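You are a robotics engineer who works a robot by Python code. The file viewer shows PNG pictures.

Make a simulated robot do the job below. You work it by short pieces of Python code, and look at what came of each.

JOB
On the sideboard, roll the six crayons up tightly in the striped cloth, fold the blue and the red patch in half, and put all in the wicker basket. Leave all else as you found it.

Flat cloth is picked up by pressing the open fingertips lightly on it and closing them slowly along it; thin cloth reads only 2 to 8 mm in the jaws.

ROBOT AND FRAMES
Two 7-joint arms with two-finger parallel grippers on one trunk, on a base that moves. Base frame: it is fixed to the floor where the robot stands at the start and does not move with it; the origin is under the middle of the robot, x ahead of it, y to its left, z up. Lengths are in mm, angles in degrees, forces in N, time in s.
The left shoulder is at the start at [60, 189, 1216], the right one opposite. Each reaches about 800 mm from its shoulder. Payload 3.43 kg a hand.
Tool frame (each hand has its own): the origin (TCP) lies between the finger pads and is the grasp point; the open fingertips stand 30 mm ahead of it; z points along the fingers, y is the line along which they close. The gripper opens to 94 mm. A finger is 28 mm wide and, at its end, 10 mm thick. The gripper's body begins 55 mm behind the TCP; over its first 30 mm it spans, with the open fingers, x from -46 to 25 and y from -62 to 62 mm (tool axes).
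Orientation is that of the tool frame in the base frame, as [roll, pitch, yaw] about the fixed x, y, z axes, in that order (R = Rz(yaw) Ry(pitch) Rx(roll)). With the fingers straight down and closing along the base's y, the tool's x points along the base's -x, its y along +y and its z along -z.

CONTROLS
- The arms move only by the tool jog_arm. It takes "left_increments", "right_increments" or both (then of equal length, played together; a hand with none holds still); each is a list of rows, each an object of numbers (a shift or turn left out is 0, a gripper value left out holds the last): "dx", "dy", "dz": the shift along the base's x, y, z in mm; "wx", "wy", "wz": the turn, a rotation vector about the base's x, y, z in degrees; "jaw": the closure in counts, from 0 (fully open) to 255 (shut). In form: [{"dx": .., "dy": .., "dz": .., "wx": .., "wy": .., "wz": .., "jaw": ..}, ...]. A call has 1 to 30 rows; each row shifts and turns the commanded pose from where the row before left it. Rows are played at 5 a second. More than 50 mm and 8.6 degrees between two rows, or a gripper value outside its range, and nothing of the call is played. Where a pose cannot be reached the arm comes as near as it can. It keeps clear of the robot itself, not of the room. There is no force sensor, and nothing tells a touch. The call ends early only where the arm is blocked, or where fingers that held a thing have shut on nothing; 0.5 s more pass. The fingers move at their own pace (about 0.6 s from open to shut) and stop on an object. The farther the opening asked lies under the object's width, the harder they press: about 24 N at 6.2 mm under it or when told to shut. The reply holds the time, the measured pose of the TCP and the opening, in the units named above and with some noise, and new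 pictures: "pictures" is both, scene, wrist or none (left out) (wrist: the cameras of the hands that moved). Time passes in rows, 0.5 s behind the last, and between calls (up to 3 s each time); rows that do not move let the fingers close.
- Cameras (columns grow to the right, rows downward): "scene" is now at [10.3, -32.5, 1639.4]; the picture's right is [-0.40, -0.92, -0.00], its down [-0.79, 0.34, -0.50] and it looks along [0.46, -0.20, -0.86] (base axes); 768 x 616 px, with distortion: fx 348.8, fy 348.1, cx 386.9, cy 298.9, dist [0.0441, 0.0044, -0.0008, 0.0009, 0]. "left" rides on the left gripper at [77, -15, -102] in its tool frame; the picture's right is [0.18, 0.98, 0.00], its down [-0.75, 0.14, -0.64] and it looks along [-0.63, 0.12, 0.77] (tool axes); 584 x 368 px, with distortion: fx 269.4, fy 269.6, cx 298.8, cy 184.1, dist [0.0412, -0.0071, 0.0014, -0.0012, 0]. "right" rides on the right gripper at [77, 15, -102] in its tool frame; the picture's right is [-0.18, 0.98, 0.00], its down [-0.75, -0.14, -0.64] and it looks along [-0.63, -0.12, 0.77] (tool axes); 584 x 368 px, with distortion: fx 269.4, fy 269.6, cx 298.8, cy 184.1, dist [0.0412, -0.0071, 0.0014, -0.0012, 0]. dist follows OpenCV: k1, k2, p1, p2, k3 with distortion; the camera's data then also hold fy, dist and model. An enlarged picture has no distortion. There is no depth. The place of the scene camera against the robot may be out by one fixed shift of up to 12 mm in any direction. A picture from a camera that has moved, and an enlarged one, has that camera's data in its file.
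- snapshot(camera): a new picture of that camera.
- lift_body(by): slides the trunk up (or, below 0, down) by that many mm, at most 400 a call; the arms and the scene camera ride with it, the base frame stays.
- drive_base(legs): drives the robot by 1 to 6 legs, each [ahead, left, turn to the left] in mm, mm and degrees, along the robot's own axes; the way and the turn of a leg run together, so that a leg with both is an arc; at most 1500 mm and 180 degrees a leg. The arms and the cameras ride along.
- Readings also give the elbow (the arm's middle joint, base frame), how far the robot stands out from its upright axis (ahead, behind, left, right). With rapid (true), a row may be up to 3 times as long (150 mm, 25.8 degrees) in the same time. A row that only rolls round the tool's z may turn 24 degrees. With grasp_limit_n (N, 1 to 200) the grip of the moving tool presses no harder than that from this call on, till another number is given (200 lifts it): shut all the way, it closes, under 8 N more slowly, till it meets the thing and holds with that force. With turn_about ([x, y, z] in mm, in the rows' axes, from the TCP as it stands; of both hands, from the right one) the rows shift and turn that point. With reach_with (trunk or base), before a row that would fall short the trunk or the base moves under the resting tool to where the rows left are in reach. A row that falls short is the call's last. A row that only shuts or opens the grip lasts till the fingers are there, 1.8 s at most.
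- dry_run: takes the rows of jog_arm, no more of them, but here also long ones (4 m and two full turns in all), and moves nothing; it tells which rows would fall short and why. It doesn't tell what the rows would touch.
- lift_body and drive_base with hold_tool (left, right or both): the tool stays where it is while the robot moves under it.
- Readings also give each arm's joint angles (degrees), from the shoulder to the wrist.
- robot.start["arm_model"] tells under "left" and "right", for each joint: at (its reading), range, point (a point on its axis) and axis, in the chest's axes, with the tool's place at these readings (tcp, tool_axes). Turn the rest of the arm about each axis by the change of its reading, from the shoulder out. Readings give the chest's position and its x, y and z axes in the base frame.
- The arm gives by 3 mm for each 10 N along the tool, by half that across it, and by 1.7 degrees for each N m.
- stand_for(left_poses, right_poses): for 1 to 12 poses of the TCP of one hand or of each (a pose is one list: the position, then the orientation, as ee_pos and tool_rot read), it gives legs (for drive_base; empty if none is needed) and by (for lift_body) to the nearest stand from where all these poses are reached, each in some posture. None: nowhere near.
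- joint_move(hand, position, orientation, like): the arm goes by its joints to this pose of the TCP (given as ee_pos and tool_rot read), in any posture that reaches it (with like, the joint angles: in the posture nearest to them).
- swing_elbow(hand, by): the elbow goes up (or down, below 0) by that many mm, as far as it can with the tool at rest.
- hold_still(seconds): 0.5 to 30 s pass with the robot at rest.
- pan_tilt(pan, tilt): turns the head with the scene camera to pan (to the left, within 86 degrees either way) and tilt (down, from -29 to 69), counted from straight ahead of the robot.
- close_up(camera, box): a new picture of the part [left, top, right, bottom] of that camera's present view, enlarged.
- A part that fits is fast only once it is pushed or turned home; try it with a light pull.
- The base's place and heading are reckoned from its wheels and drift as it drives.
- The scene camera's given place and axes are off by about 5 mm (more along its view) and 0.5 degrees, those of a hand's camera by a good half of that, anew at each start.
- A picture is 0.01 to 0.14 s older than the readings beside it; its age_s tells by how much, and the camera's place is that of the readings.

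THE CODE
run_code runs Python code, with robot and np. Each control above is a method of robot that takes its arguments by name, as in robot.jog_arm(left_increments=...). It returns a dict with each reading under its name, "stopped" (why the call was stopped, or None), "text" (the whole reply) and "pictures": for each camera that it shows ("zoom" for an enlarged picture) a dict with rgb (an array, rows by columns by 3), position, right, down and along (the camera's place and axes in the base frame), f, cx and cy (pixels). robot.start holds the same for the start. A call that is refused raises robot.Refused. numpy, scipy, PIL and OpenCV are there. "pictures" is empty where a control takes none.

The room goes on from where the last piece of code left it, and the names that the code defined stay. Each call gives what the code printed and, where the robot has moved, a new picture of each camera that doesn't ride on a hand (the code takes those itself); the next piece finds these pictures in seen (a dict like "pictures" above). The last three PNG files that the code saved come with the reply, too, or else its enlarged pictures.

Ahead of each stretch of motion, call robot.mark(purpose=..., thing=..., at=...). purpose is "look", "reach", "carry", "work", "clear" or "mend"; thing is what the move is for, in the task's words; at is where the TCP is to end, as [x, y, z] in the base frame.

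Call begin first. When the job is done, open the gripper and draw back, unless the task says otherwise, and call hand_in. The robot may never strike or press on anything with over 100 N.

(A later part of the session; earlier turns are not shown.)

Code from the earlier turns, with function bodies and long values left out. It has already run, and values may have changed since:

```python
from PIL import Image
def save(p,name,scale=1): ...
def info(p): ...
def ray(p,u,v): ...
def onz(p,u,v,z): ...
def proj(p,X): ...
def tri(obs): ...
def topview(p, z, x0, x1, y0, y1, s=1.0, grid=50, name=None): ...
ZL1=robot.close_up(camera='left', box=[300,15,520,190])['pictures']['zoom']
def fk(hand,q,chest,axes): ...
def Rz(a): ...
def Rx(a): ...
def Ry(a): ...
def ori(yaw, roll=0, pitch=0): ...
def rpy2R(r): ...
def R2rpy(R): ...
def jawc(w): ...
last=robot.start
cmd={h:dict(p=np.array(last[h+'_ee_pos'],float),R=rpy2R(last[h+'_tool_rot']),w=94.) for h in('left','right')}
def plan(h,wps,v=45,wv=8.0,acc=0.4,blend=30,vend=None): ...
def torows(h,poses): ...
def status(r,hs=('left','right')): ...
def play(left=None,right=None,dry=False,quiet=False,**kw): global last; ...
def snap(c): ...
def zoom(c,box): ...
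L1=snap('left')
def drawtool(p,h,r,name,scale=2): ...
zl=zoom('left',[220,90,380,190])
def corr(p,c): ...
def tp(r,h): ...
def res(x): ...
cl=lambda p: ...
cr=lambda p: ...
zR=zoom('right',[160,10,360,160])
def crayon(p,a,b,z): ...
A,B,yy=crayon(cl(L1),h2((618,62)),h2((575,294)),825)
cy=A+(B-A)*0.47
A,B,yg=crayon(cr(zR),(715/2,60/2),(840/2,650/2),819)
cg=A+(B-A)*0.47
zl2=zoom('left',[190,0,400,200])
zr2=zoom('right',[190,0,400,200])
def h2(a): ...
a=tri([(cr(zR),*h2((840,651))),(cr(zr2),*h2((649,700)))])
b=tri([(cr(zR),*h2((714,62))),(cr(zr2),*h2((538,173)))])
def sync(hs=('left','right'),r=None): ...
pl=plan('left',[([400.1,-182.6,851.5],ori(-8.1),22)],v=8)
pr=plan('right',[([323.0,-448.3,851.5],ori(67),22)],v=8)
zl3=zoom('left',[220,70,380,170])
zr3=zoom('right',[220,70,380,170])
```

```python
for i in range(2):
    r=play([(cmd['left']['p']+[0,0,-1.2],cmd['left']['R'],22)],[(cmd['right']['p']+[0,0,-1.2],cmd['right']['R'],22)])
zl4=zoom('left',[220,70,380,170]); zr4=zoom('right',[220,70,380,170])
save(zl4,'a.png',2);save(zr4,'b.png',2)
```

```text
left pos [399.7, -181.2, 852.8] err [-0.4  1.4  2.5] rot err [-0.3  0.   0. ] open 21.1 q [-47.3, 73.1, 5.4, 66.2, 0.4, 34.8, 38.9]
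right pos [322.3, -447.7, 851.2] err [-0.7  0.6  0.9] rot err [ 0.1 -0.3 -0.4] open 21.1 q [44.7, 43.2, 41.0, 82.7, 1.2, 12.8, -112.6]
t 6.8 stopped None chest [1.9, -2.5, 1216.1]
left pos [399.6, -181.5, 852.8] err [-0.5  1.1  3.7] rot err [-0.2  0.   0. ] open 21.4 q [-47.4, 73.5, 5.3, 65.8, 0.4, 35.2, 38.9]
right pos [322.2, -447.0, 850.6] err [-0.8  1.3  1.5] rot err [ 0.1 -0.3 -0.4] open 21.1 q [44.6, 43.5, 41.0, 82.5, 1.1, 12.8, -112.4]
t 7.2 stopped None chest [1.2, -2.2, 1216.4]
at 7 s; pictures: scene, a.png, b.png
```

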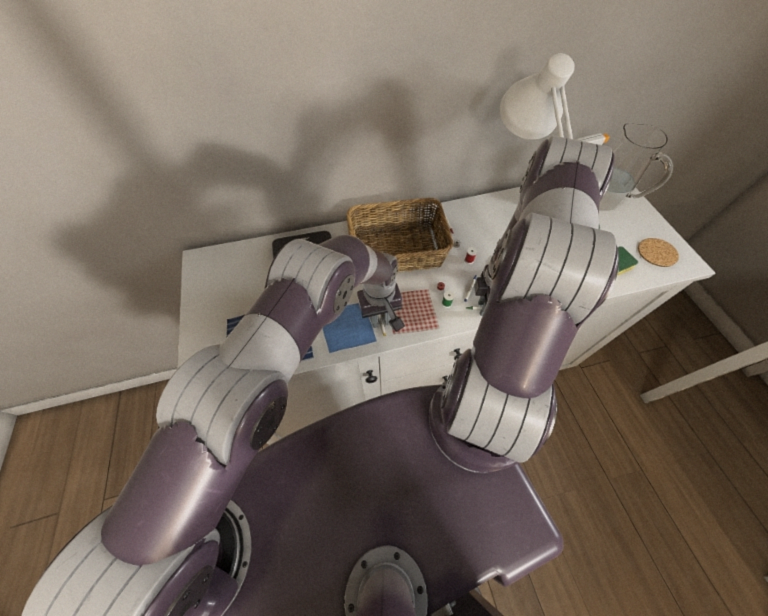

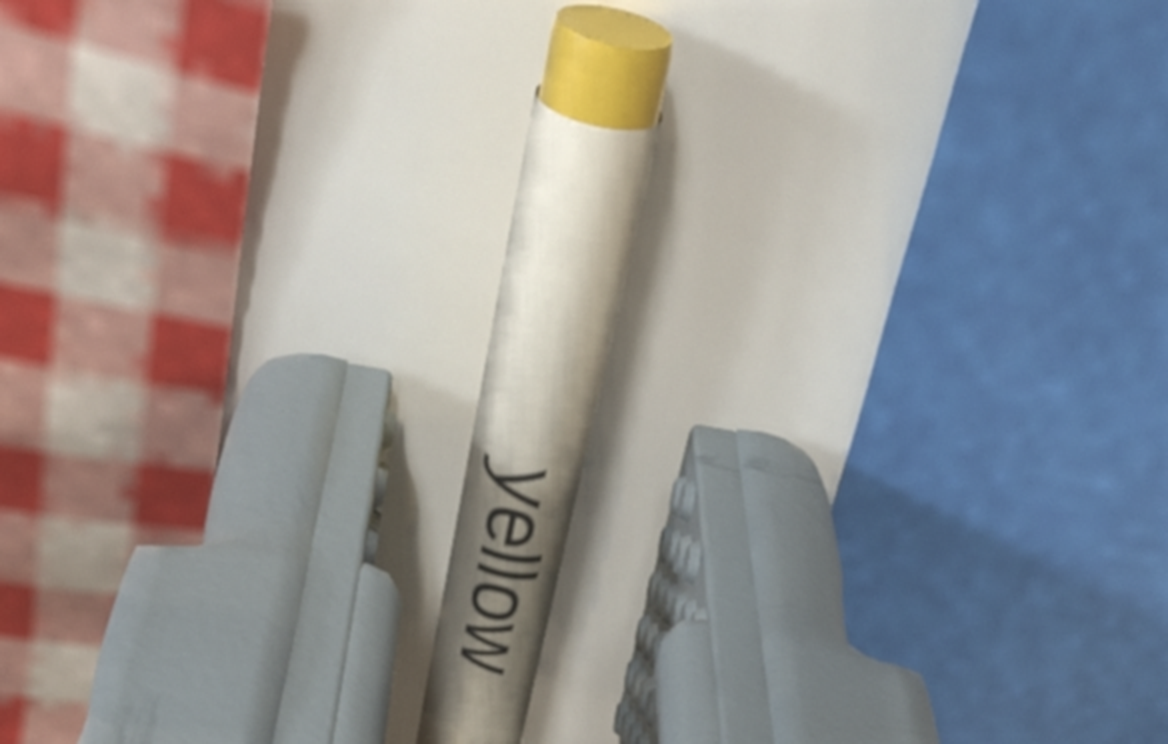

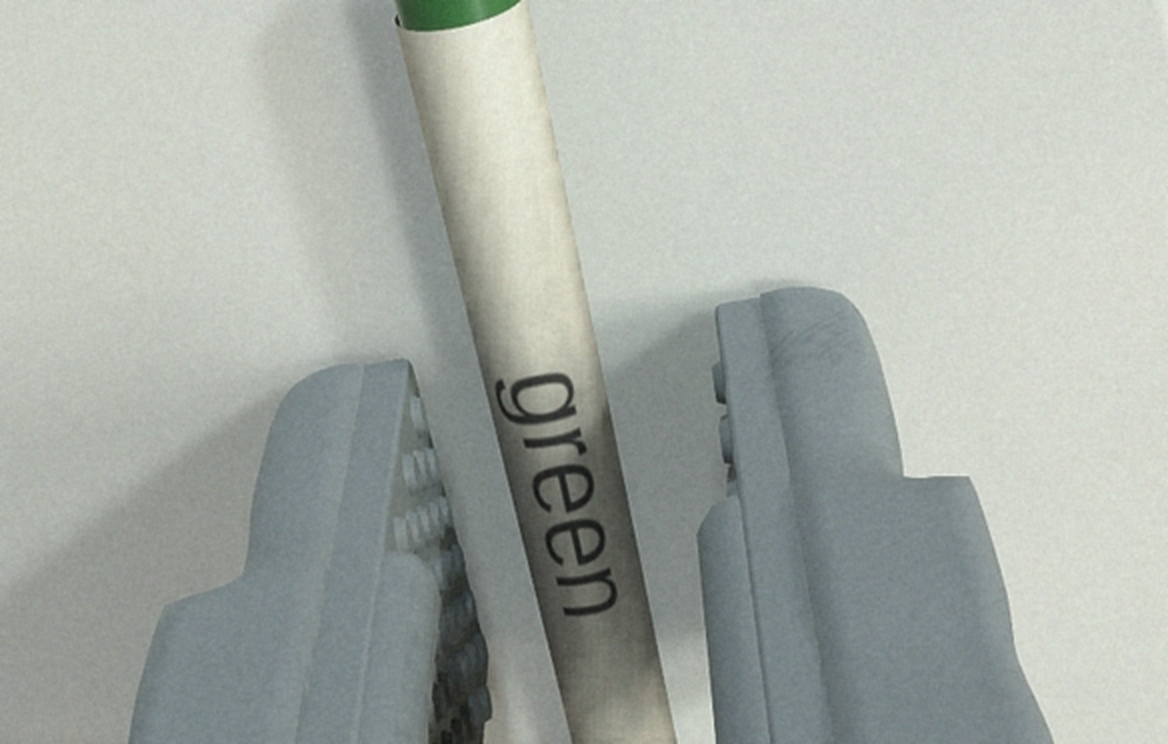

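```python
TZ={'left':852.8,'right':850.8}
def hold(h,n,w=None,dp=(0,0,0)):
    return [(cmd[h]['p']+np.array(dp),cmd[h]['R'],cmd[h]['w'] if w is None else w)]*n
r=play(hold('left',1,dp=(0,0,3.7))+hold('left',3,0,dp=(0,0,3.7)),hold('right',1,dp=(0,0,1.8))+hold('right',3,0,dp=(0,0,1.8)),grasp_limit_n=10)
C=[onz(cl(ZL1),u,v,825.5) for u,v in [(499,158),(333,350),(91,271),(208,24)]]
print(C,[np.linalg.norm(C[i]-C[(i+1)%4]) for i in range(4)])
zl4=zoom('left',[220,70,380,170]); zr4=zoom('right',[220,70,380,170])
Image.fromarray(np.hstack([zl4['rgb'],zr4['rgb']])).save('a.png')
```

```text
left pos [399.1, -181.4, 853.7] err [-1.   1.2  0.9] rot err [-0.1  0.   0. ] open 7.2 q [-47.4, 73.0, 5.4, 66.2, 0.2, 35.1, 39.2]
right pos [322.4, -448.2, 852.1] err [-0.6  0.1  1.2] rot err [ 0.3 -0.   0. ] open 7.2 q [44.7, 43.3, 40.7, 82.5, 0.9, 13.5, -112.6]
t 8.6 stopped None chest [1.9, -2.7, 1215.9]
[array([401.5, 196.5, 825.5]), array([554.6, 172.6, 825.5]), array([524.7, -21. , 825.5]), array([369.9,   3.6, 825.5])] [np.float64(154.9411276913729), np.float64(195.9841768260639), np.float64(156.79006695729439), np.float64(195.49273759183532)]
at 9 s; pictures: scene, a.png
```

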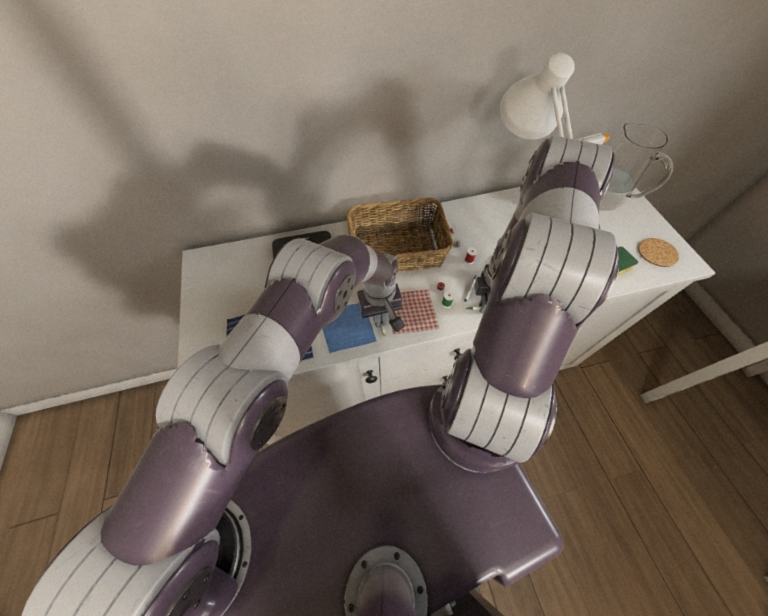

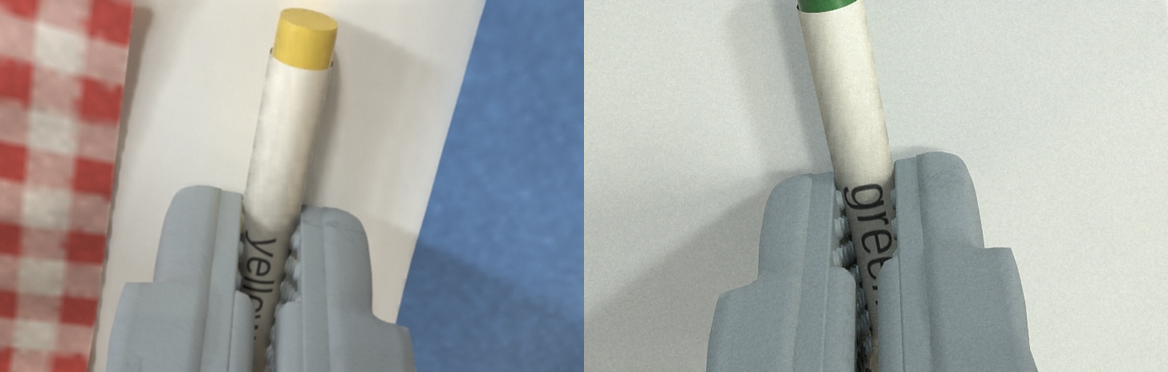

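```python
YC=-9.0
Oc=np.array([478.5,184.5,0]); Uc=Rz(YC)@np.array([0,-1,0.]); Ac=Rz(YC)@np.array([1.,0,0])
def CP(s,t,z): return Oc+s*Uc+t*Ac+np.array([0,0,z])
pl=plan('left',[(cmd['left']['p']+[0,5,55],),(CP(70,-3,910),ori(YC)),(CP(74,-3,875),)])
pr=plan('right',[(cmd['right']['p']+[0,0,75],),([400,-200,950],ori(YC))])
play(pl,pr,dry=True)
robot.mark(purpose='carry',thing='yellow crayon to the striped cloth',at=CP(74,-3,856).tolist())
r=play(pl,pr)
L2=snap('left');R2=snap('right')
save(L2,'a.png',2)
ZS2=zoom('scene',[480,150,730,350]); save(ZS2,'b.png',1.5)
```

```text
13 rows; every row is in reach
left pos [463.5, 114.1, 876.0] err [-0.5  2.2  1. ] rot err [-0.1  0.3 -0.1] open 7.2 q [-10.4, 54.0, 17.4, 90.0, 0.3, 18.8, 1.1]
right pos [398.7, -199.0, 951.5] err [-1.3  1.   1.5] rot err [ 0.   0.2 -0.1] open 7.2 q [1.6, 23.1, 40.0, 98.6, -0.1, 18.4, 7.5]
t 11.8 stopped None chest [2.5, -0.4, 1216.0]
at 12 s; pictures: scene, a.png, b.png
```

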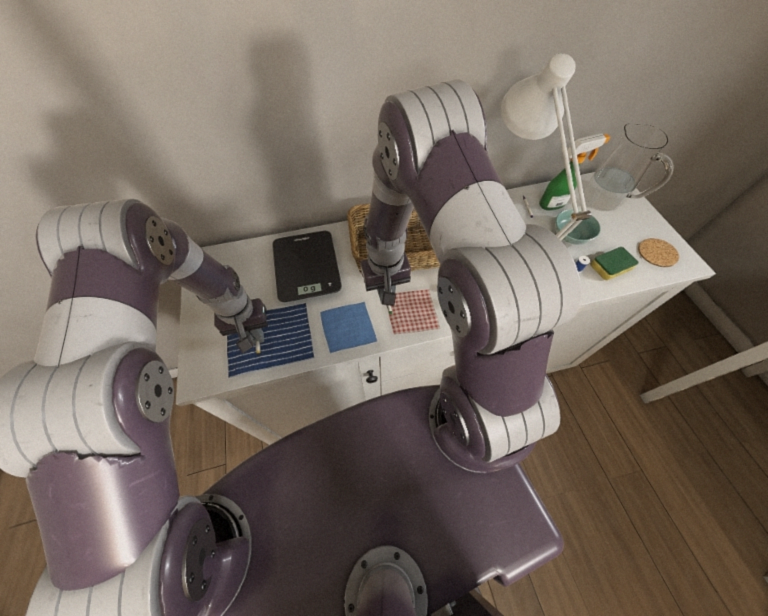

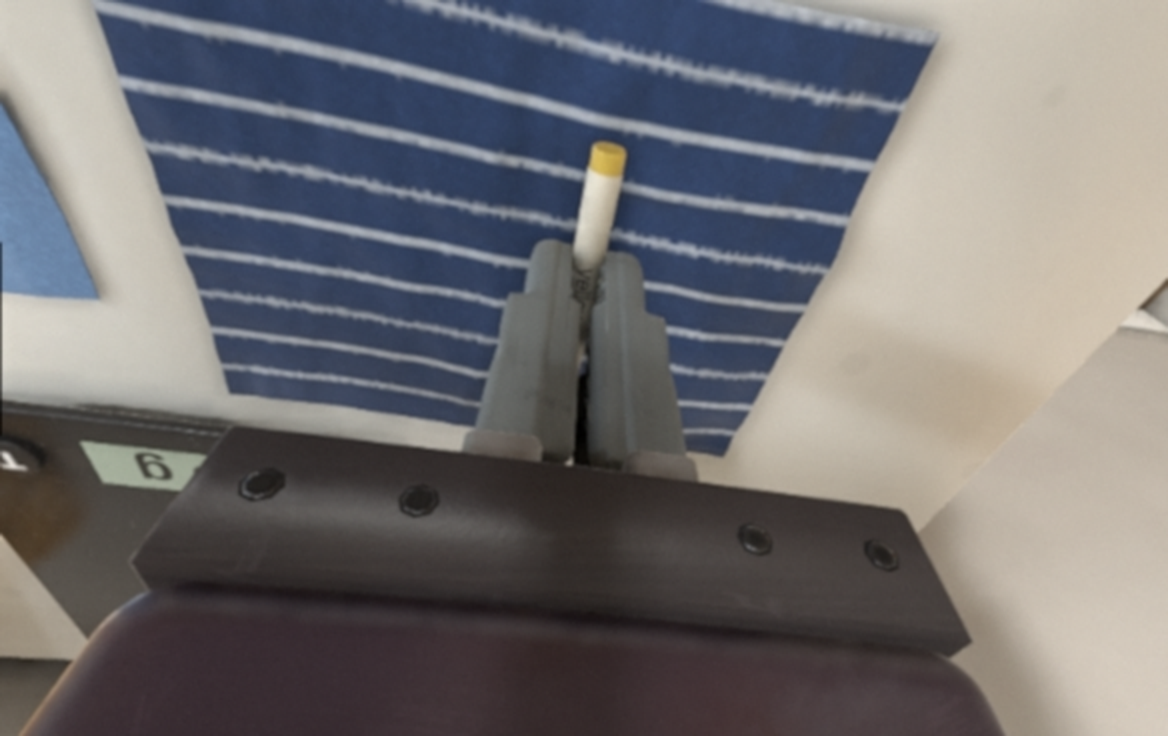

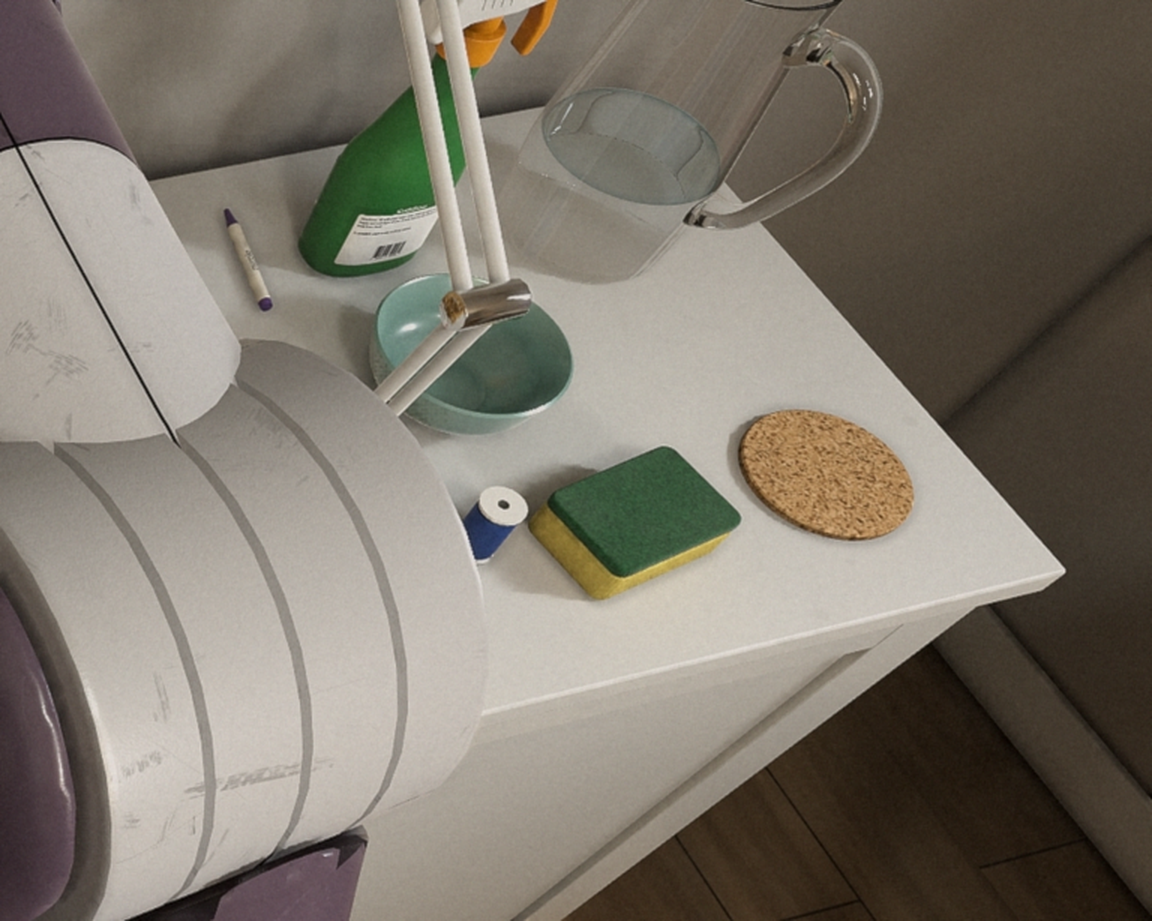

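```python
for n,a,b in [('nl',(499,158),(940,34)),('fl',(333,350),(724,456)),('fr',(91,271),(229,393))]:
    print(n,tri([(cl(ZL1),*a),(cl(L2),*h2(b))]))
r=play(plan('left',[(CP(74,-3,856.8),)],v=10))
r=play(hold('left',2,16))
z5=zoom('left',[220,70,380,170]); save(z5,'a.png',2)
topview(cl(L2),825,380,580,-40,220,4,grid=20,name='b.png');
```

```text
nl (array([403.2, 204.7, 815.7]), [0.43651085256040256, 0.43651085256032257])
fl (array([557.5, 175.9, 822.7]), [1.0399579296420842, 1.0399579296421944])
fr (array([526.5, -20.5, 823.8]), [0.7847745727393275, 0.7847745727392645])
left pos [463.2, 114.4, 858.1] err [-0.8  2.5  1.3] rot err [-0.2 -0.1 -0.1] open 7.2 q [-10.4, 56.5, 18.1, 88.3, 0.6, 16.8, 0.8]
t 12.9 stopped None chest [2.4, -0.4, 1216.0]
left pos [463.2, 114.6, 858.2] err [-0.8  2.7  1.4] rot err [-0.2 -0.1 -0.1] open 16.3 q [-10.4, 56.5, 18.0, 88.3, 0.6, 16.9, 0.7]
t 13.7 stopped None chest [2.5, -0.4, 1216.0]
at 14 s; pictures: scene, a.png, b.png
```

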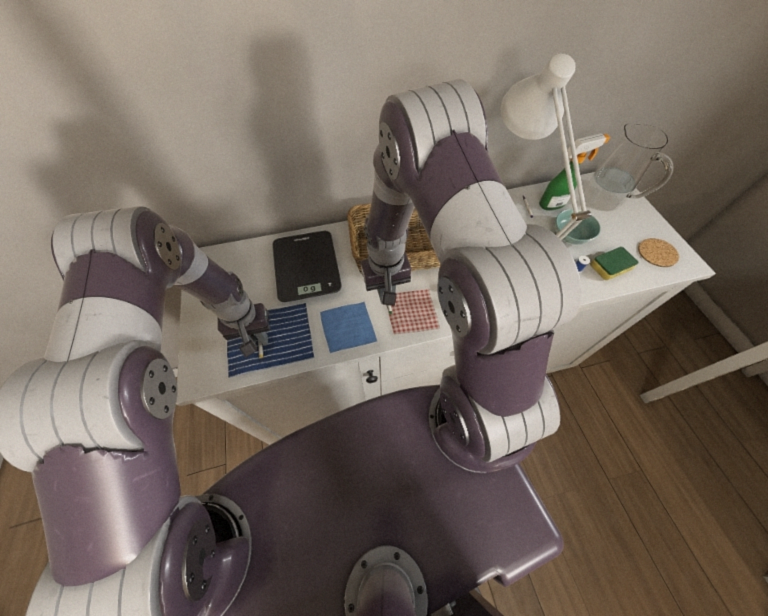

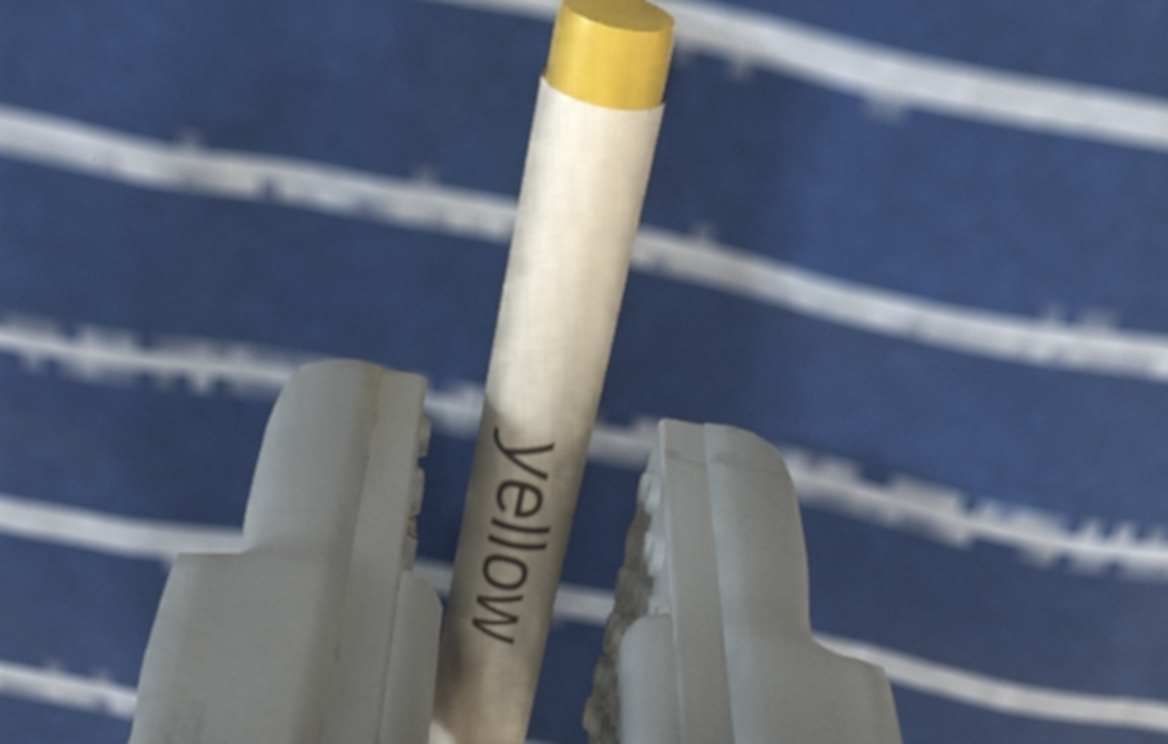

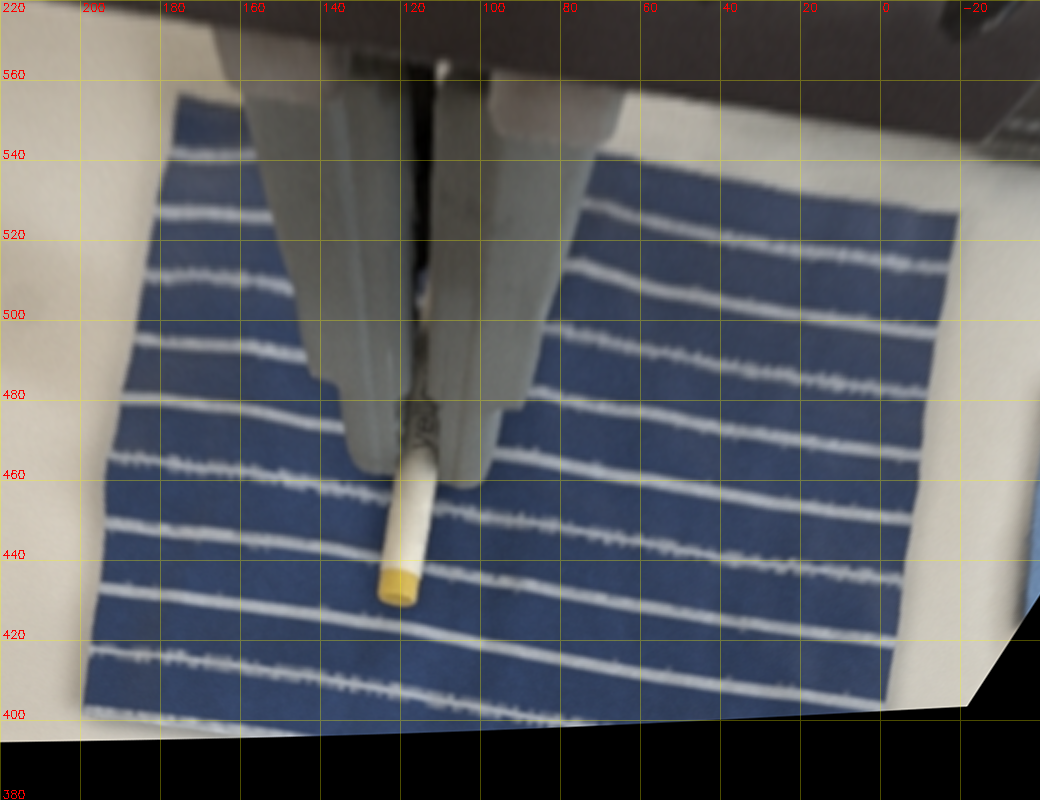

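```python
sync()
pl=plan('left',[(cmd['left']['p']+[0,0,40],None,16),([400,275,950],ori(-70,0,-15),40)])
pr=hold('right',3)+plan('right',[(CP(95,-3,915),ori(YC)),(CP(82,-3,878),)])
play(pl,pr,dry=True)
robot.mark(purpose='carry',thing='green crayon to the striped cloth',at=CP(82,-3,862).tolist())
r=play(pl,pr)
z6=zoom('right',[190,20,400,200]); save(z6,'a.png',2)
save(snap('left'),'b.png',2)
ZS3=zoom('scene',[480,200,610,305]); save(ZS3,'c.png',1.2)
```

```text
13 rows; every row is in reach
left pos [400.4, 273.6, 949.5] err [ 0.4 -1.4 -0.5] rot err [ 0.1 -0.2  0.1] open 39.1 q [22.6, 23.4, 43.5, 93.6, 38.1, 24.8, -128.1]
right pos [462.7, 103.4, 877.6] err [-0.  -0.6 -0.4] rot err [-0.  -0.2 -0. ] open 7.2 q [-36.1, 60.9, 23.0, 57.9, -0.3, 37.9, 45.4]
t 17.5 stopped None chest [2.3, 1.5, 1215.5]
at 18 s; pictures: scene, a.png, b.png, c.png
```

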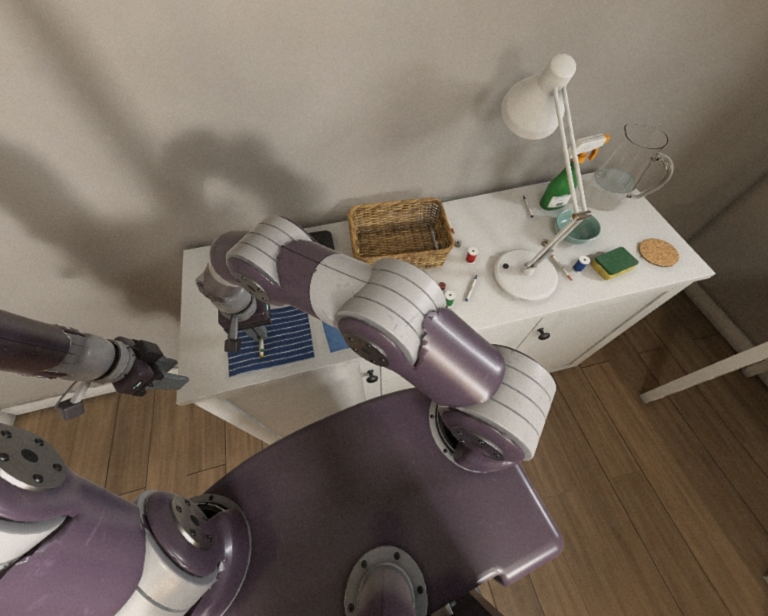

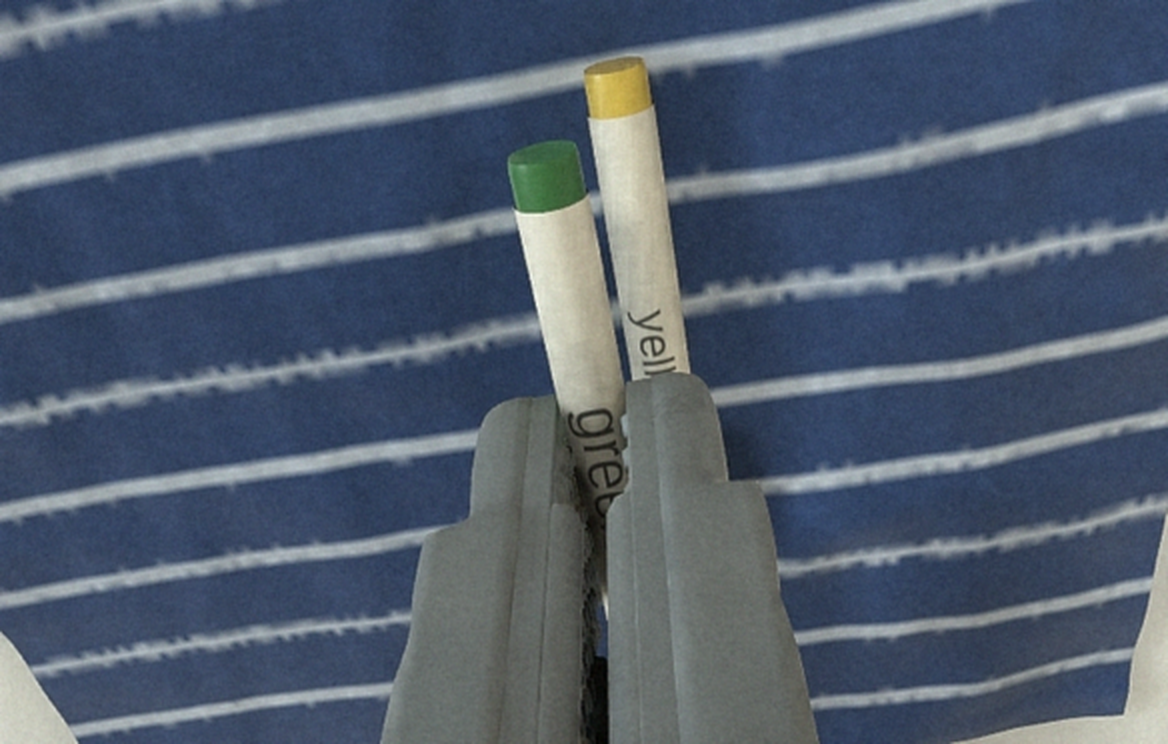

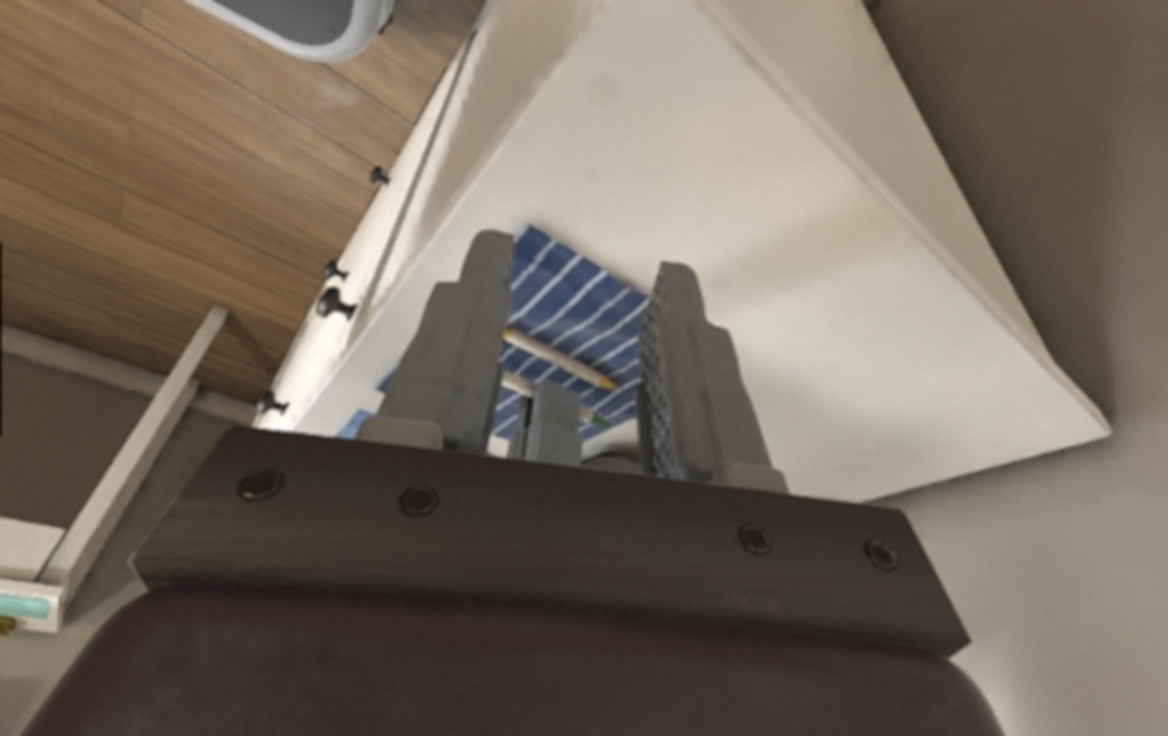

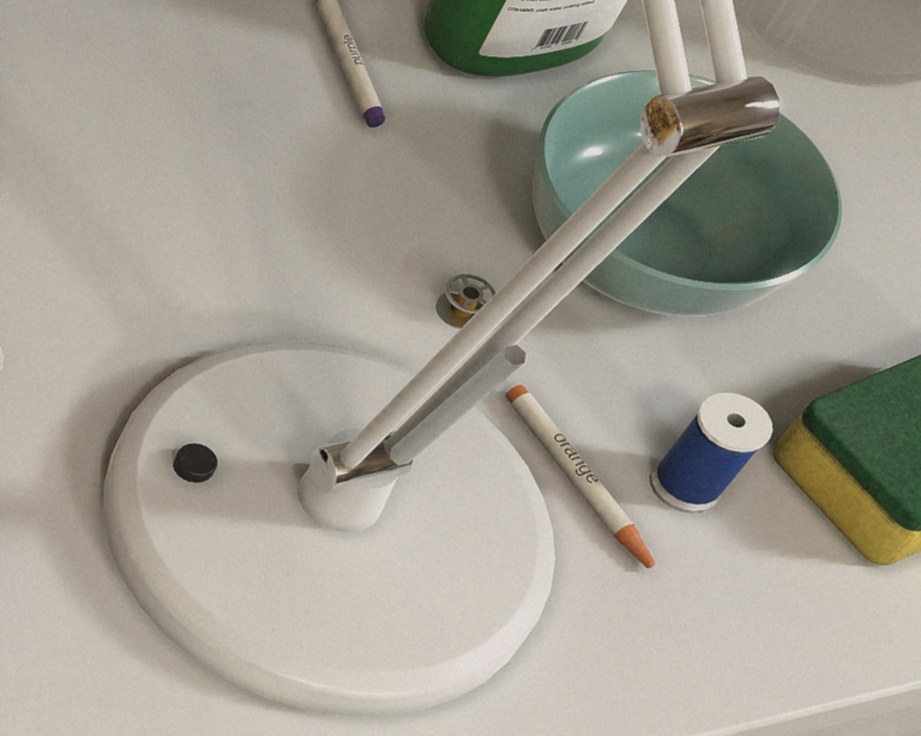

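```python
def st(X): d=np.array(X)-Oc; return np.array([d@Uc,d@Ac,X[2]])
p=cr(z6); print('tcp',st(last['right_ee_pos']))
zg=877.6-30+3
for nm,zz,pts in [('green',zg,[(514,208),(586,196),(543,153),(553,395),(618,375)]),('yellow',827,[(588,119),(654,105),(614,65),(631,372),(689,365)]),('yellow',830,[(588,119),(654,105),(614,65),(631,372),(689,365)])]:
    print(nm,[st(onz(p,*h2(q),zz)) for q in pts])
```

```text
tcp [ 82.6  -2.9 877.6]
green [array([ 86.9, -41. , 850.6]), array([ 78.7, -40.8, 850.6]), array([ 82.4, -46. , 850.6]), array([ 87.3, -18. , 850.6]), array([ 78.8, -19.1, 850.6])]
yellow [array([ 78.3, -42.8, 827. ]), array([ 69.8, -42.9, 827. ]), array([ 74. , -48.2, 827. ]), array([ 78.5,  -8.2, 827. ]), array([ 70.1,  -7.8, 827. ])]
yellow [array([ 78.1, -43.5, 830. ]), array([ 69.8, -43.6, 830. ]), array([ 73.9, -48.9, 830. ]), array([ 78.3,  -9.6, 830. ]), array([ 70. ,  -9.2, 830. ])]
at 18 s; pictures: none, as the robot has not moved
```

```python
sync(['right'])
r=play(right=plan('right',[(CP(82.8,-4.5,863.3),ori(YC))],v=8))
z7=zoom('right',[220,50,380,150]); save(z7,'a.png',2)
r=play(right=hold('right',2,15))
z8=zoom('right',[220,50,380,150]); save(z8,'b.png',2)
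save(zoom('left',[235,150,335,215]),'c.png',2)
```

```text
right pos [460.5, 103.8, 863.7] err [-0.6  0.4  0.4] rot err [-0.1 -0.2 -0. ] open 7.2 q [-36.2, 62.9, 23.1, 56.8, -0.3, 36.9, 45.5]
t 18.8 stopped None chest [2.3, 1.6, 1215.5]
right pos [461.3, 103.8, 863.2] err [ 0.2  0.4 -0.1] rot err [-0.1 -0.2 -0. ] open 15.1 q [-36.2, 63.1, 23.0, 56.6, -0.4, 37.2, 45.5]
t 19.5 stopped None chest [2.3, 1.6, 1215.5]
at 20 s; pictures: scene, a.png, b.png, c.png
```

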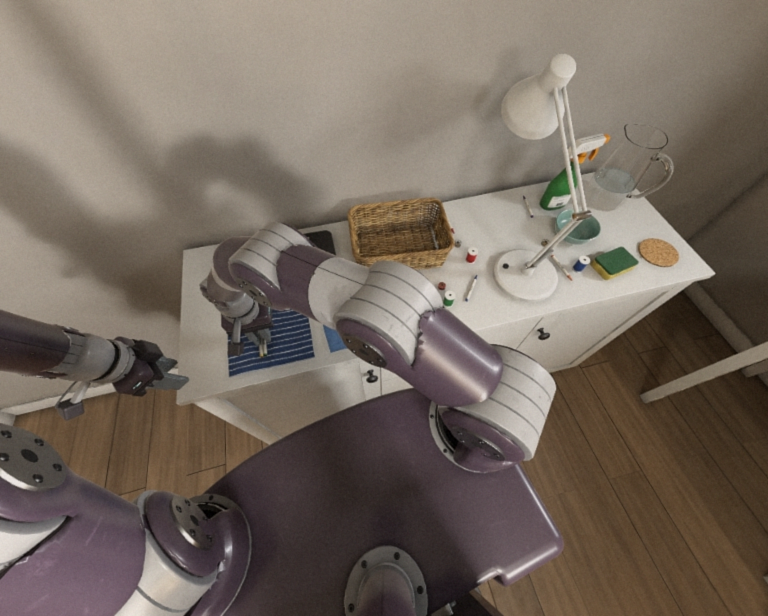

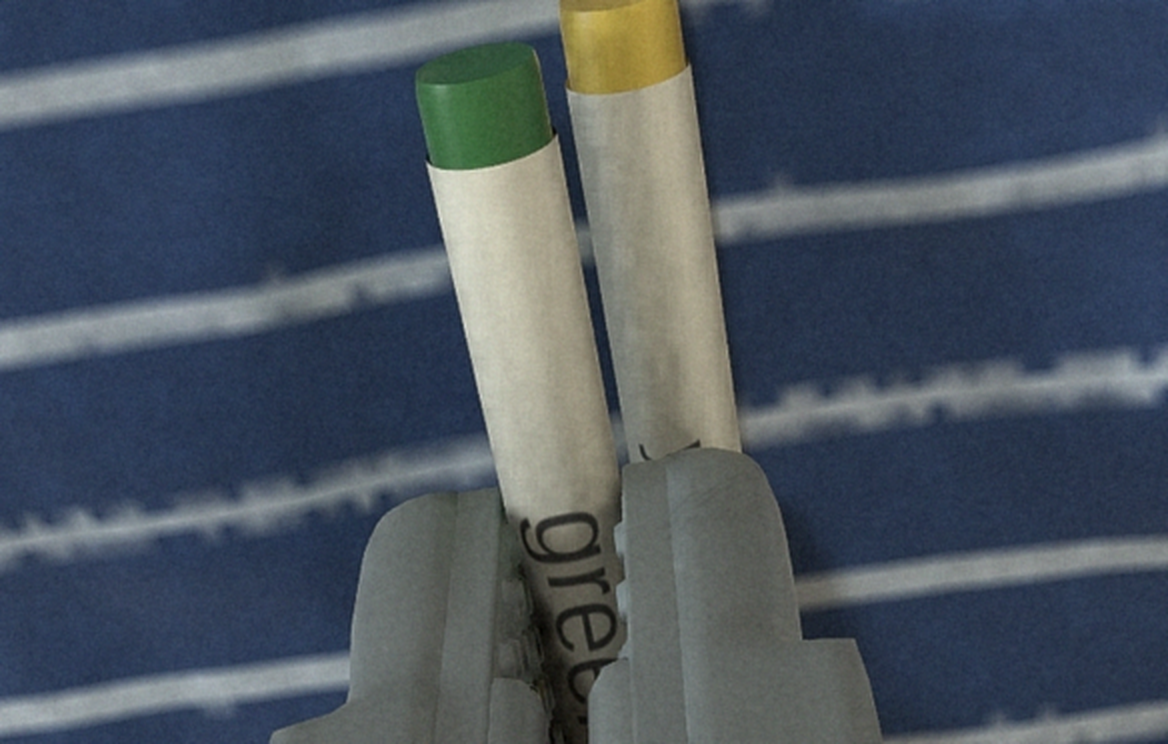

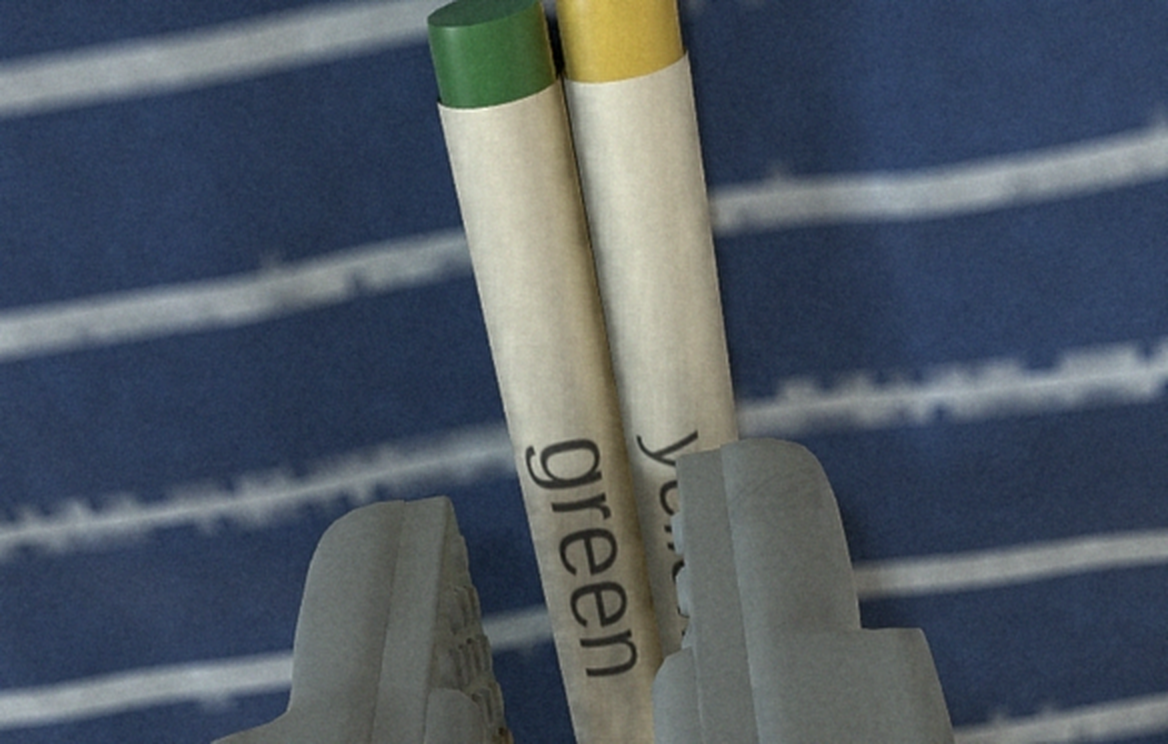

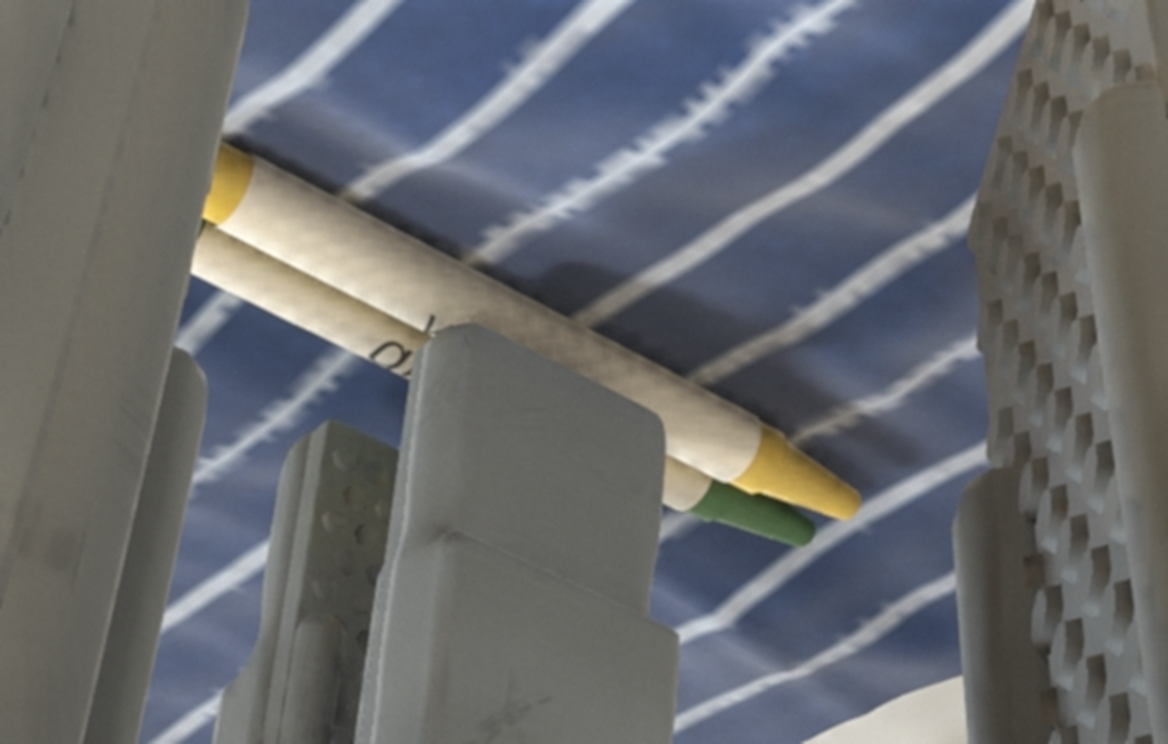

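```python
A,B,yb=crayon(cr(zR),h2((722,667)),h2((175,560)),825); cb=A+(B-A)*0.47
sync(['right'])
pr=plan('right',[(cmd['right']['p']+[0,-5,65],None,15),([cb[0]+5,cb[1]+25,935],ori(yb),24),([cb[0],cb[1],880],)])
robot.mark(purpose='reach',thing='blue crayon',at=[float(cb[0]),float(cb[1]),852])
r=play(right=pr)
z9=zoom('right',[190,0,400,200]); save(z9,'a.png',2)
R3=snap('right'); save(R3,'b.png',2)
```

```text
A [ 360.8 -413.5  825. ] B [ 422.2 -481.8  825. ] mid [ 391.5 -447.6  825. ] len 91.9 yaw -48.0
right pos [388.7, -446.9, 880.1] err [-1.  -1.3  0.1] rot err [0.4 0.3 0.2] open 24.2 q [38.3, 45.8, 34.3, 76.0, 0.4, 24.3, 9.2]
t 23.4 stopped None chest [1.8, -0.8, 1215.6]
at 23 s; pictures: scene, a.png, b.png
```

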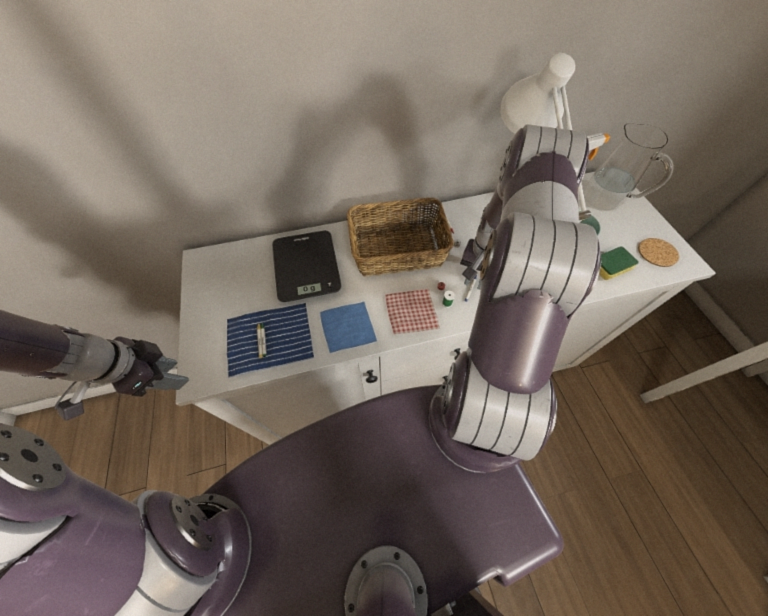

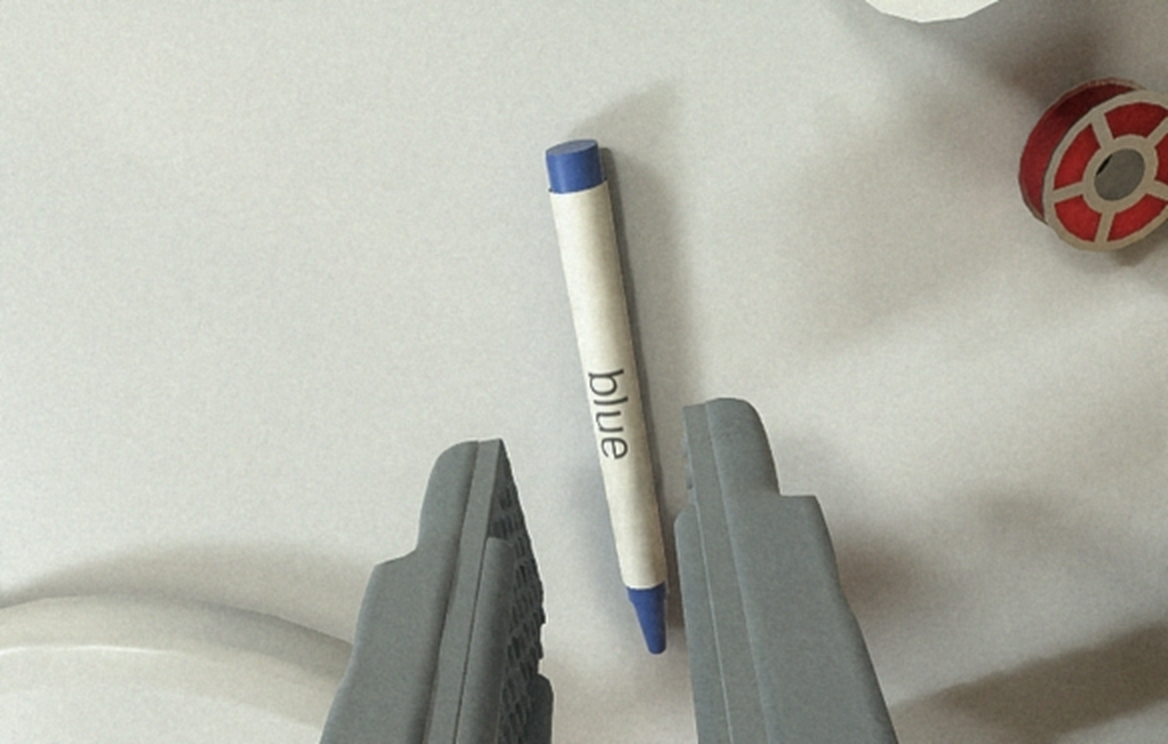

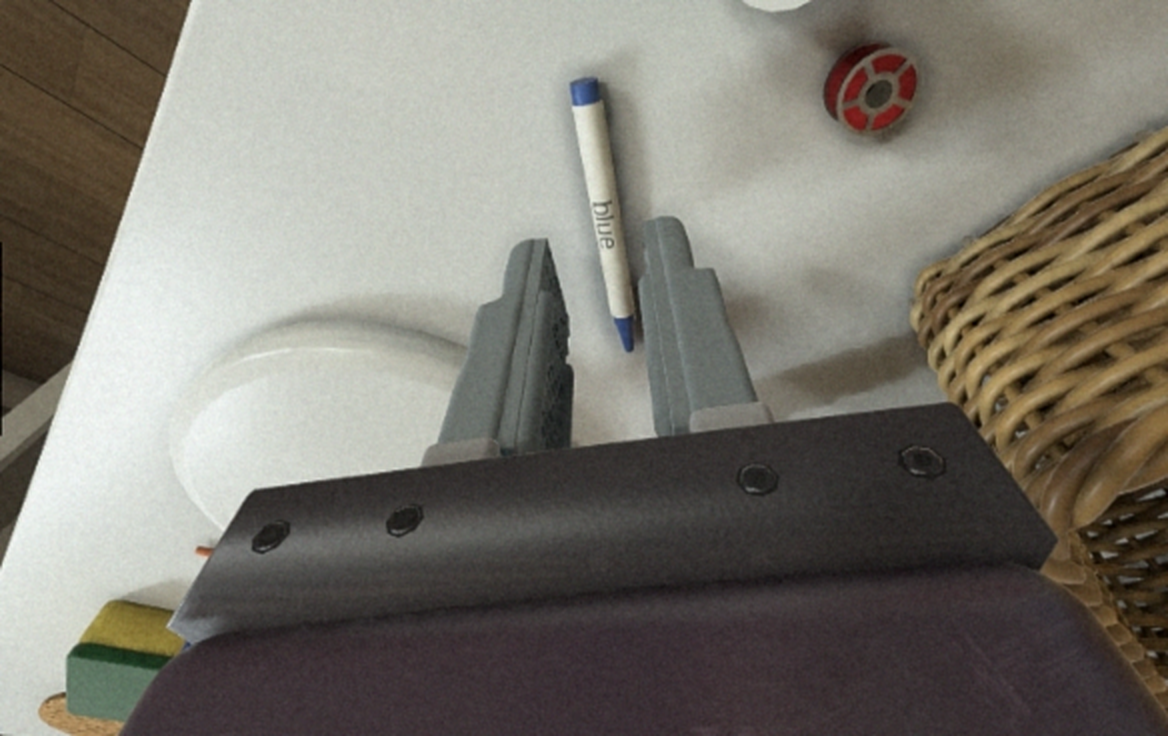

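```python
A,B,yb=crayon(cr(z9),h2((572,148)),h2((656,650)),825); cb=A+(B-A)*0.48
sync(['right'])
pr=plan('right',[([cb[0],cb[1],851.8],ori(yb),24)],v=14)
r=play(right=pr+[(pr[-1][0],pr[-1][1],24)]+[(pr[-1][0],pr[-1][1],0)]*3)
assert 5<r['right_opening']<9
zb=r['right_ee_pos'][2]
sync(['right'])
pr=plan('right',[(cmd['right']['p']+[0,0,80],),(CP(105,-4,920),ori(YC)),(CP(91.5,-4,876),)])
robot.mark(purpose='carry',thing='blue crayon to the striped cloth',at=CP(91,-4,863).tolist())
r=play(right=pr)
z10=zoom('right',[190,20,400,200]); save(z10,'a.png',2)
```

```text
A [ 361.1 -412.6  825. ] B [ 421.1 -481.   825. ] mid [ 391.1 -446.8  825. ] len 91.0 yaw -48.7
right pos [390.6, -444.3, 851.2] err [ 0.7  1.1 -0.6] rot err [-0.3  0.  -0.2] open 7.2 q [37.7, 50.4, 34.8, 73.1, -0.6, 21.5, 11.7]
t 27.0 stopped None chest [1.9, -0.7, 1215.6]
right pos [459.6, 95.2, 876.6] err [-0.6  0.4  0.6] rot err [ 0.1 -0.1 -0.3] open 7.2 q [-35.4, 59.4, 24.5, 59.4, -0.1, 36.4, 44.7]
t 31.6 stopped None chest [2.3, 1.4, 1215.5]
at 32 s; pictures: scene, a.png
```

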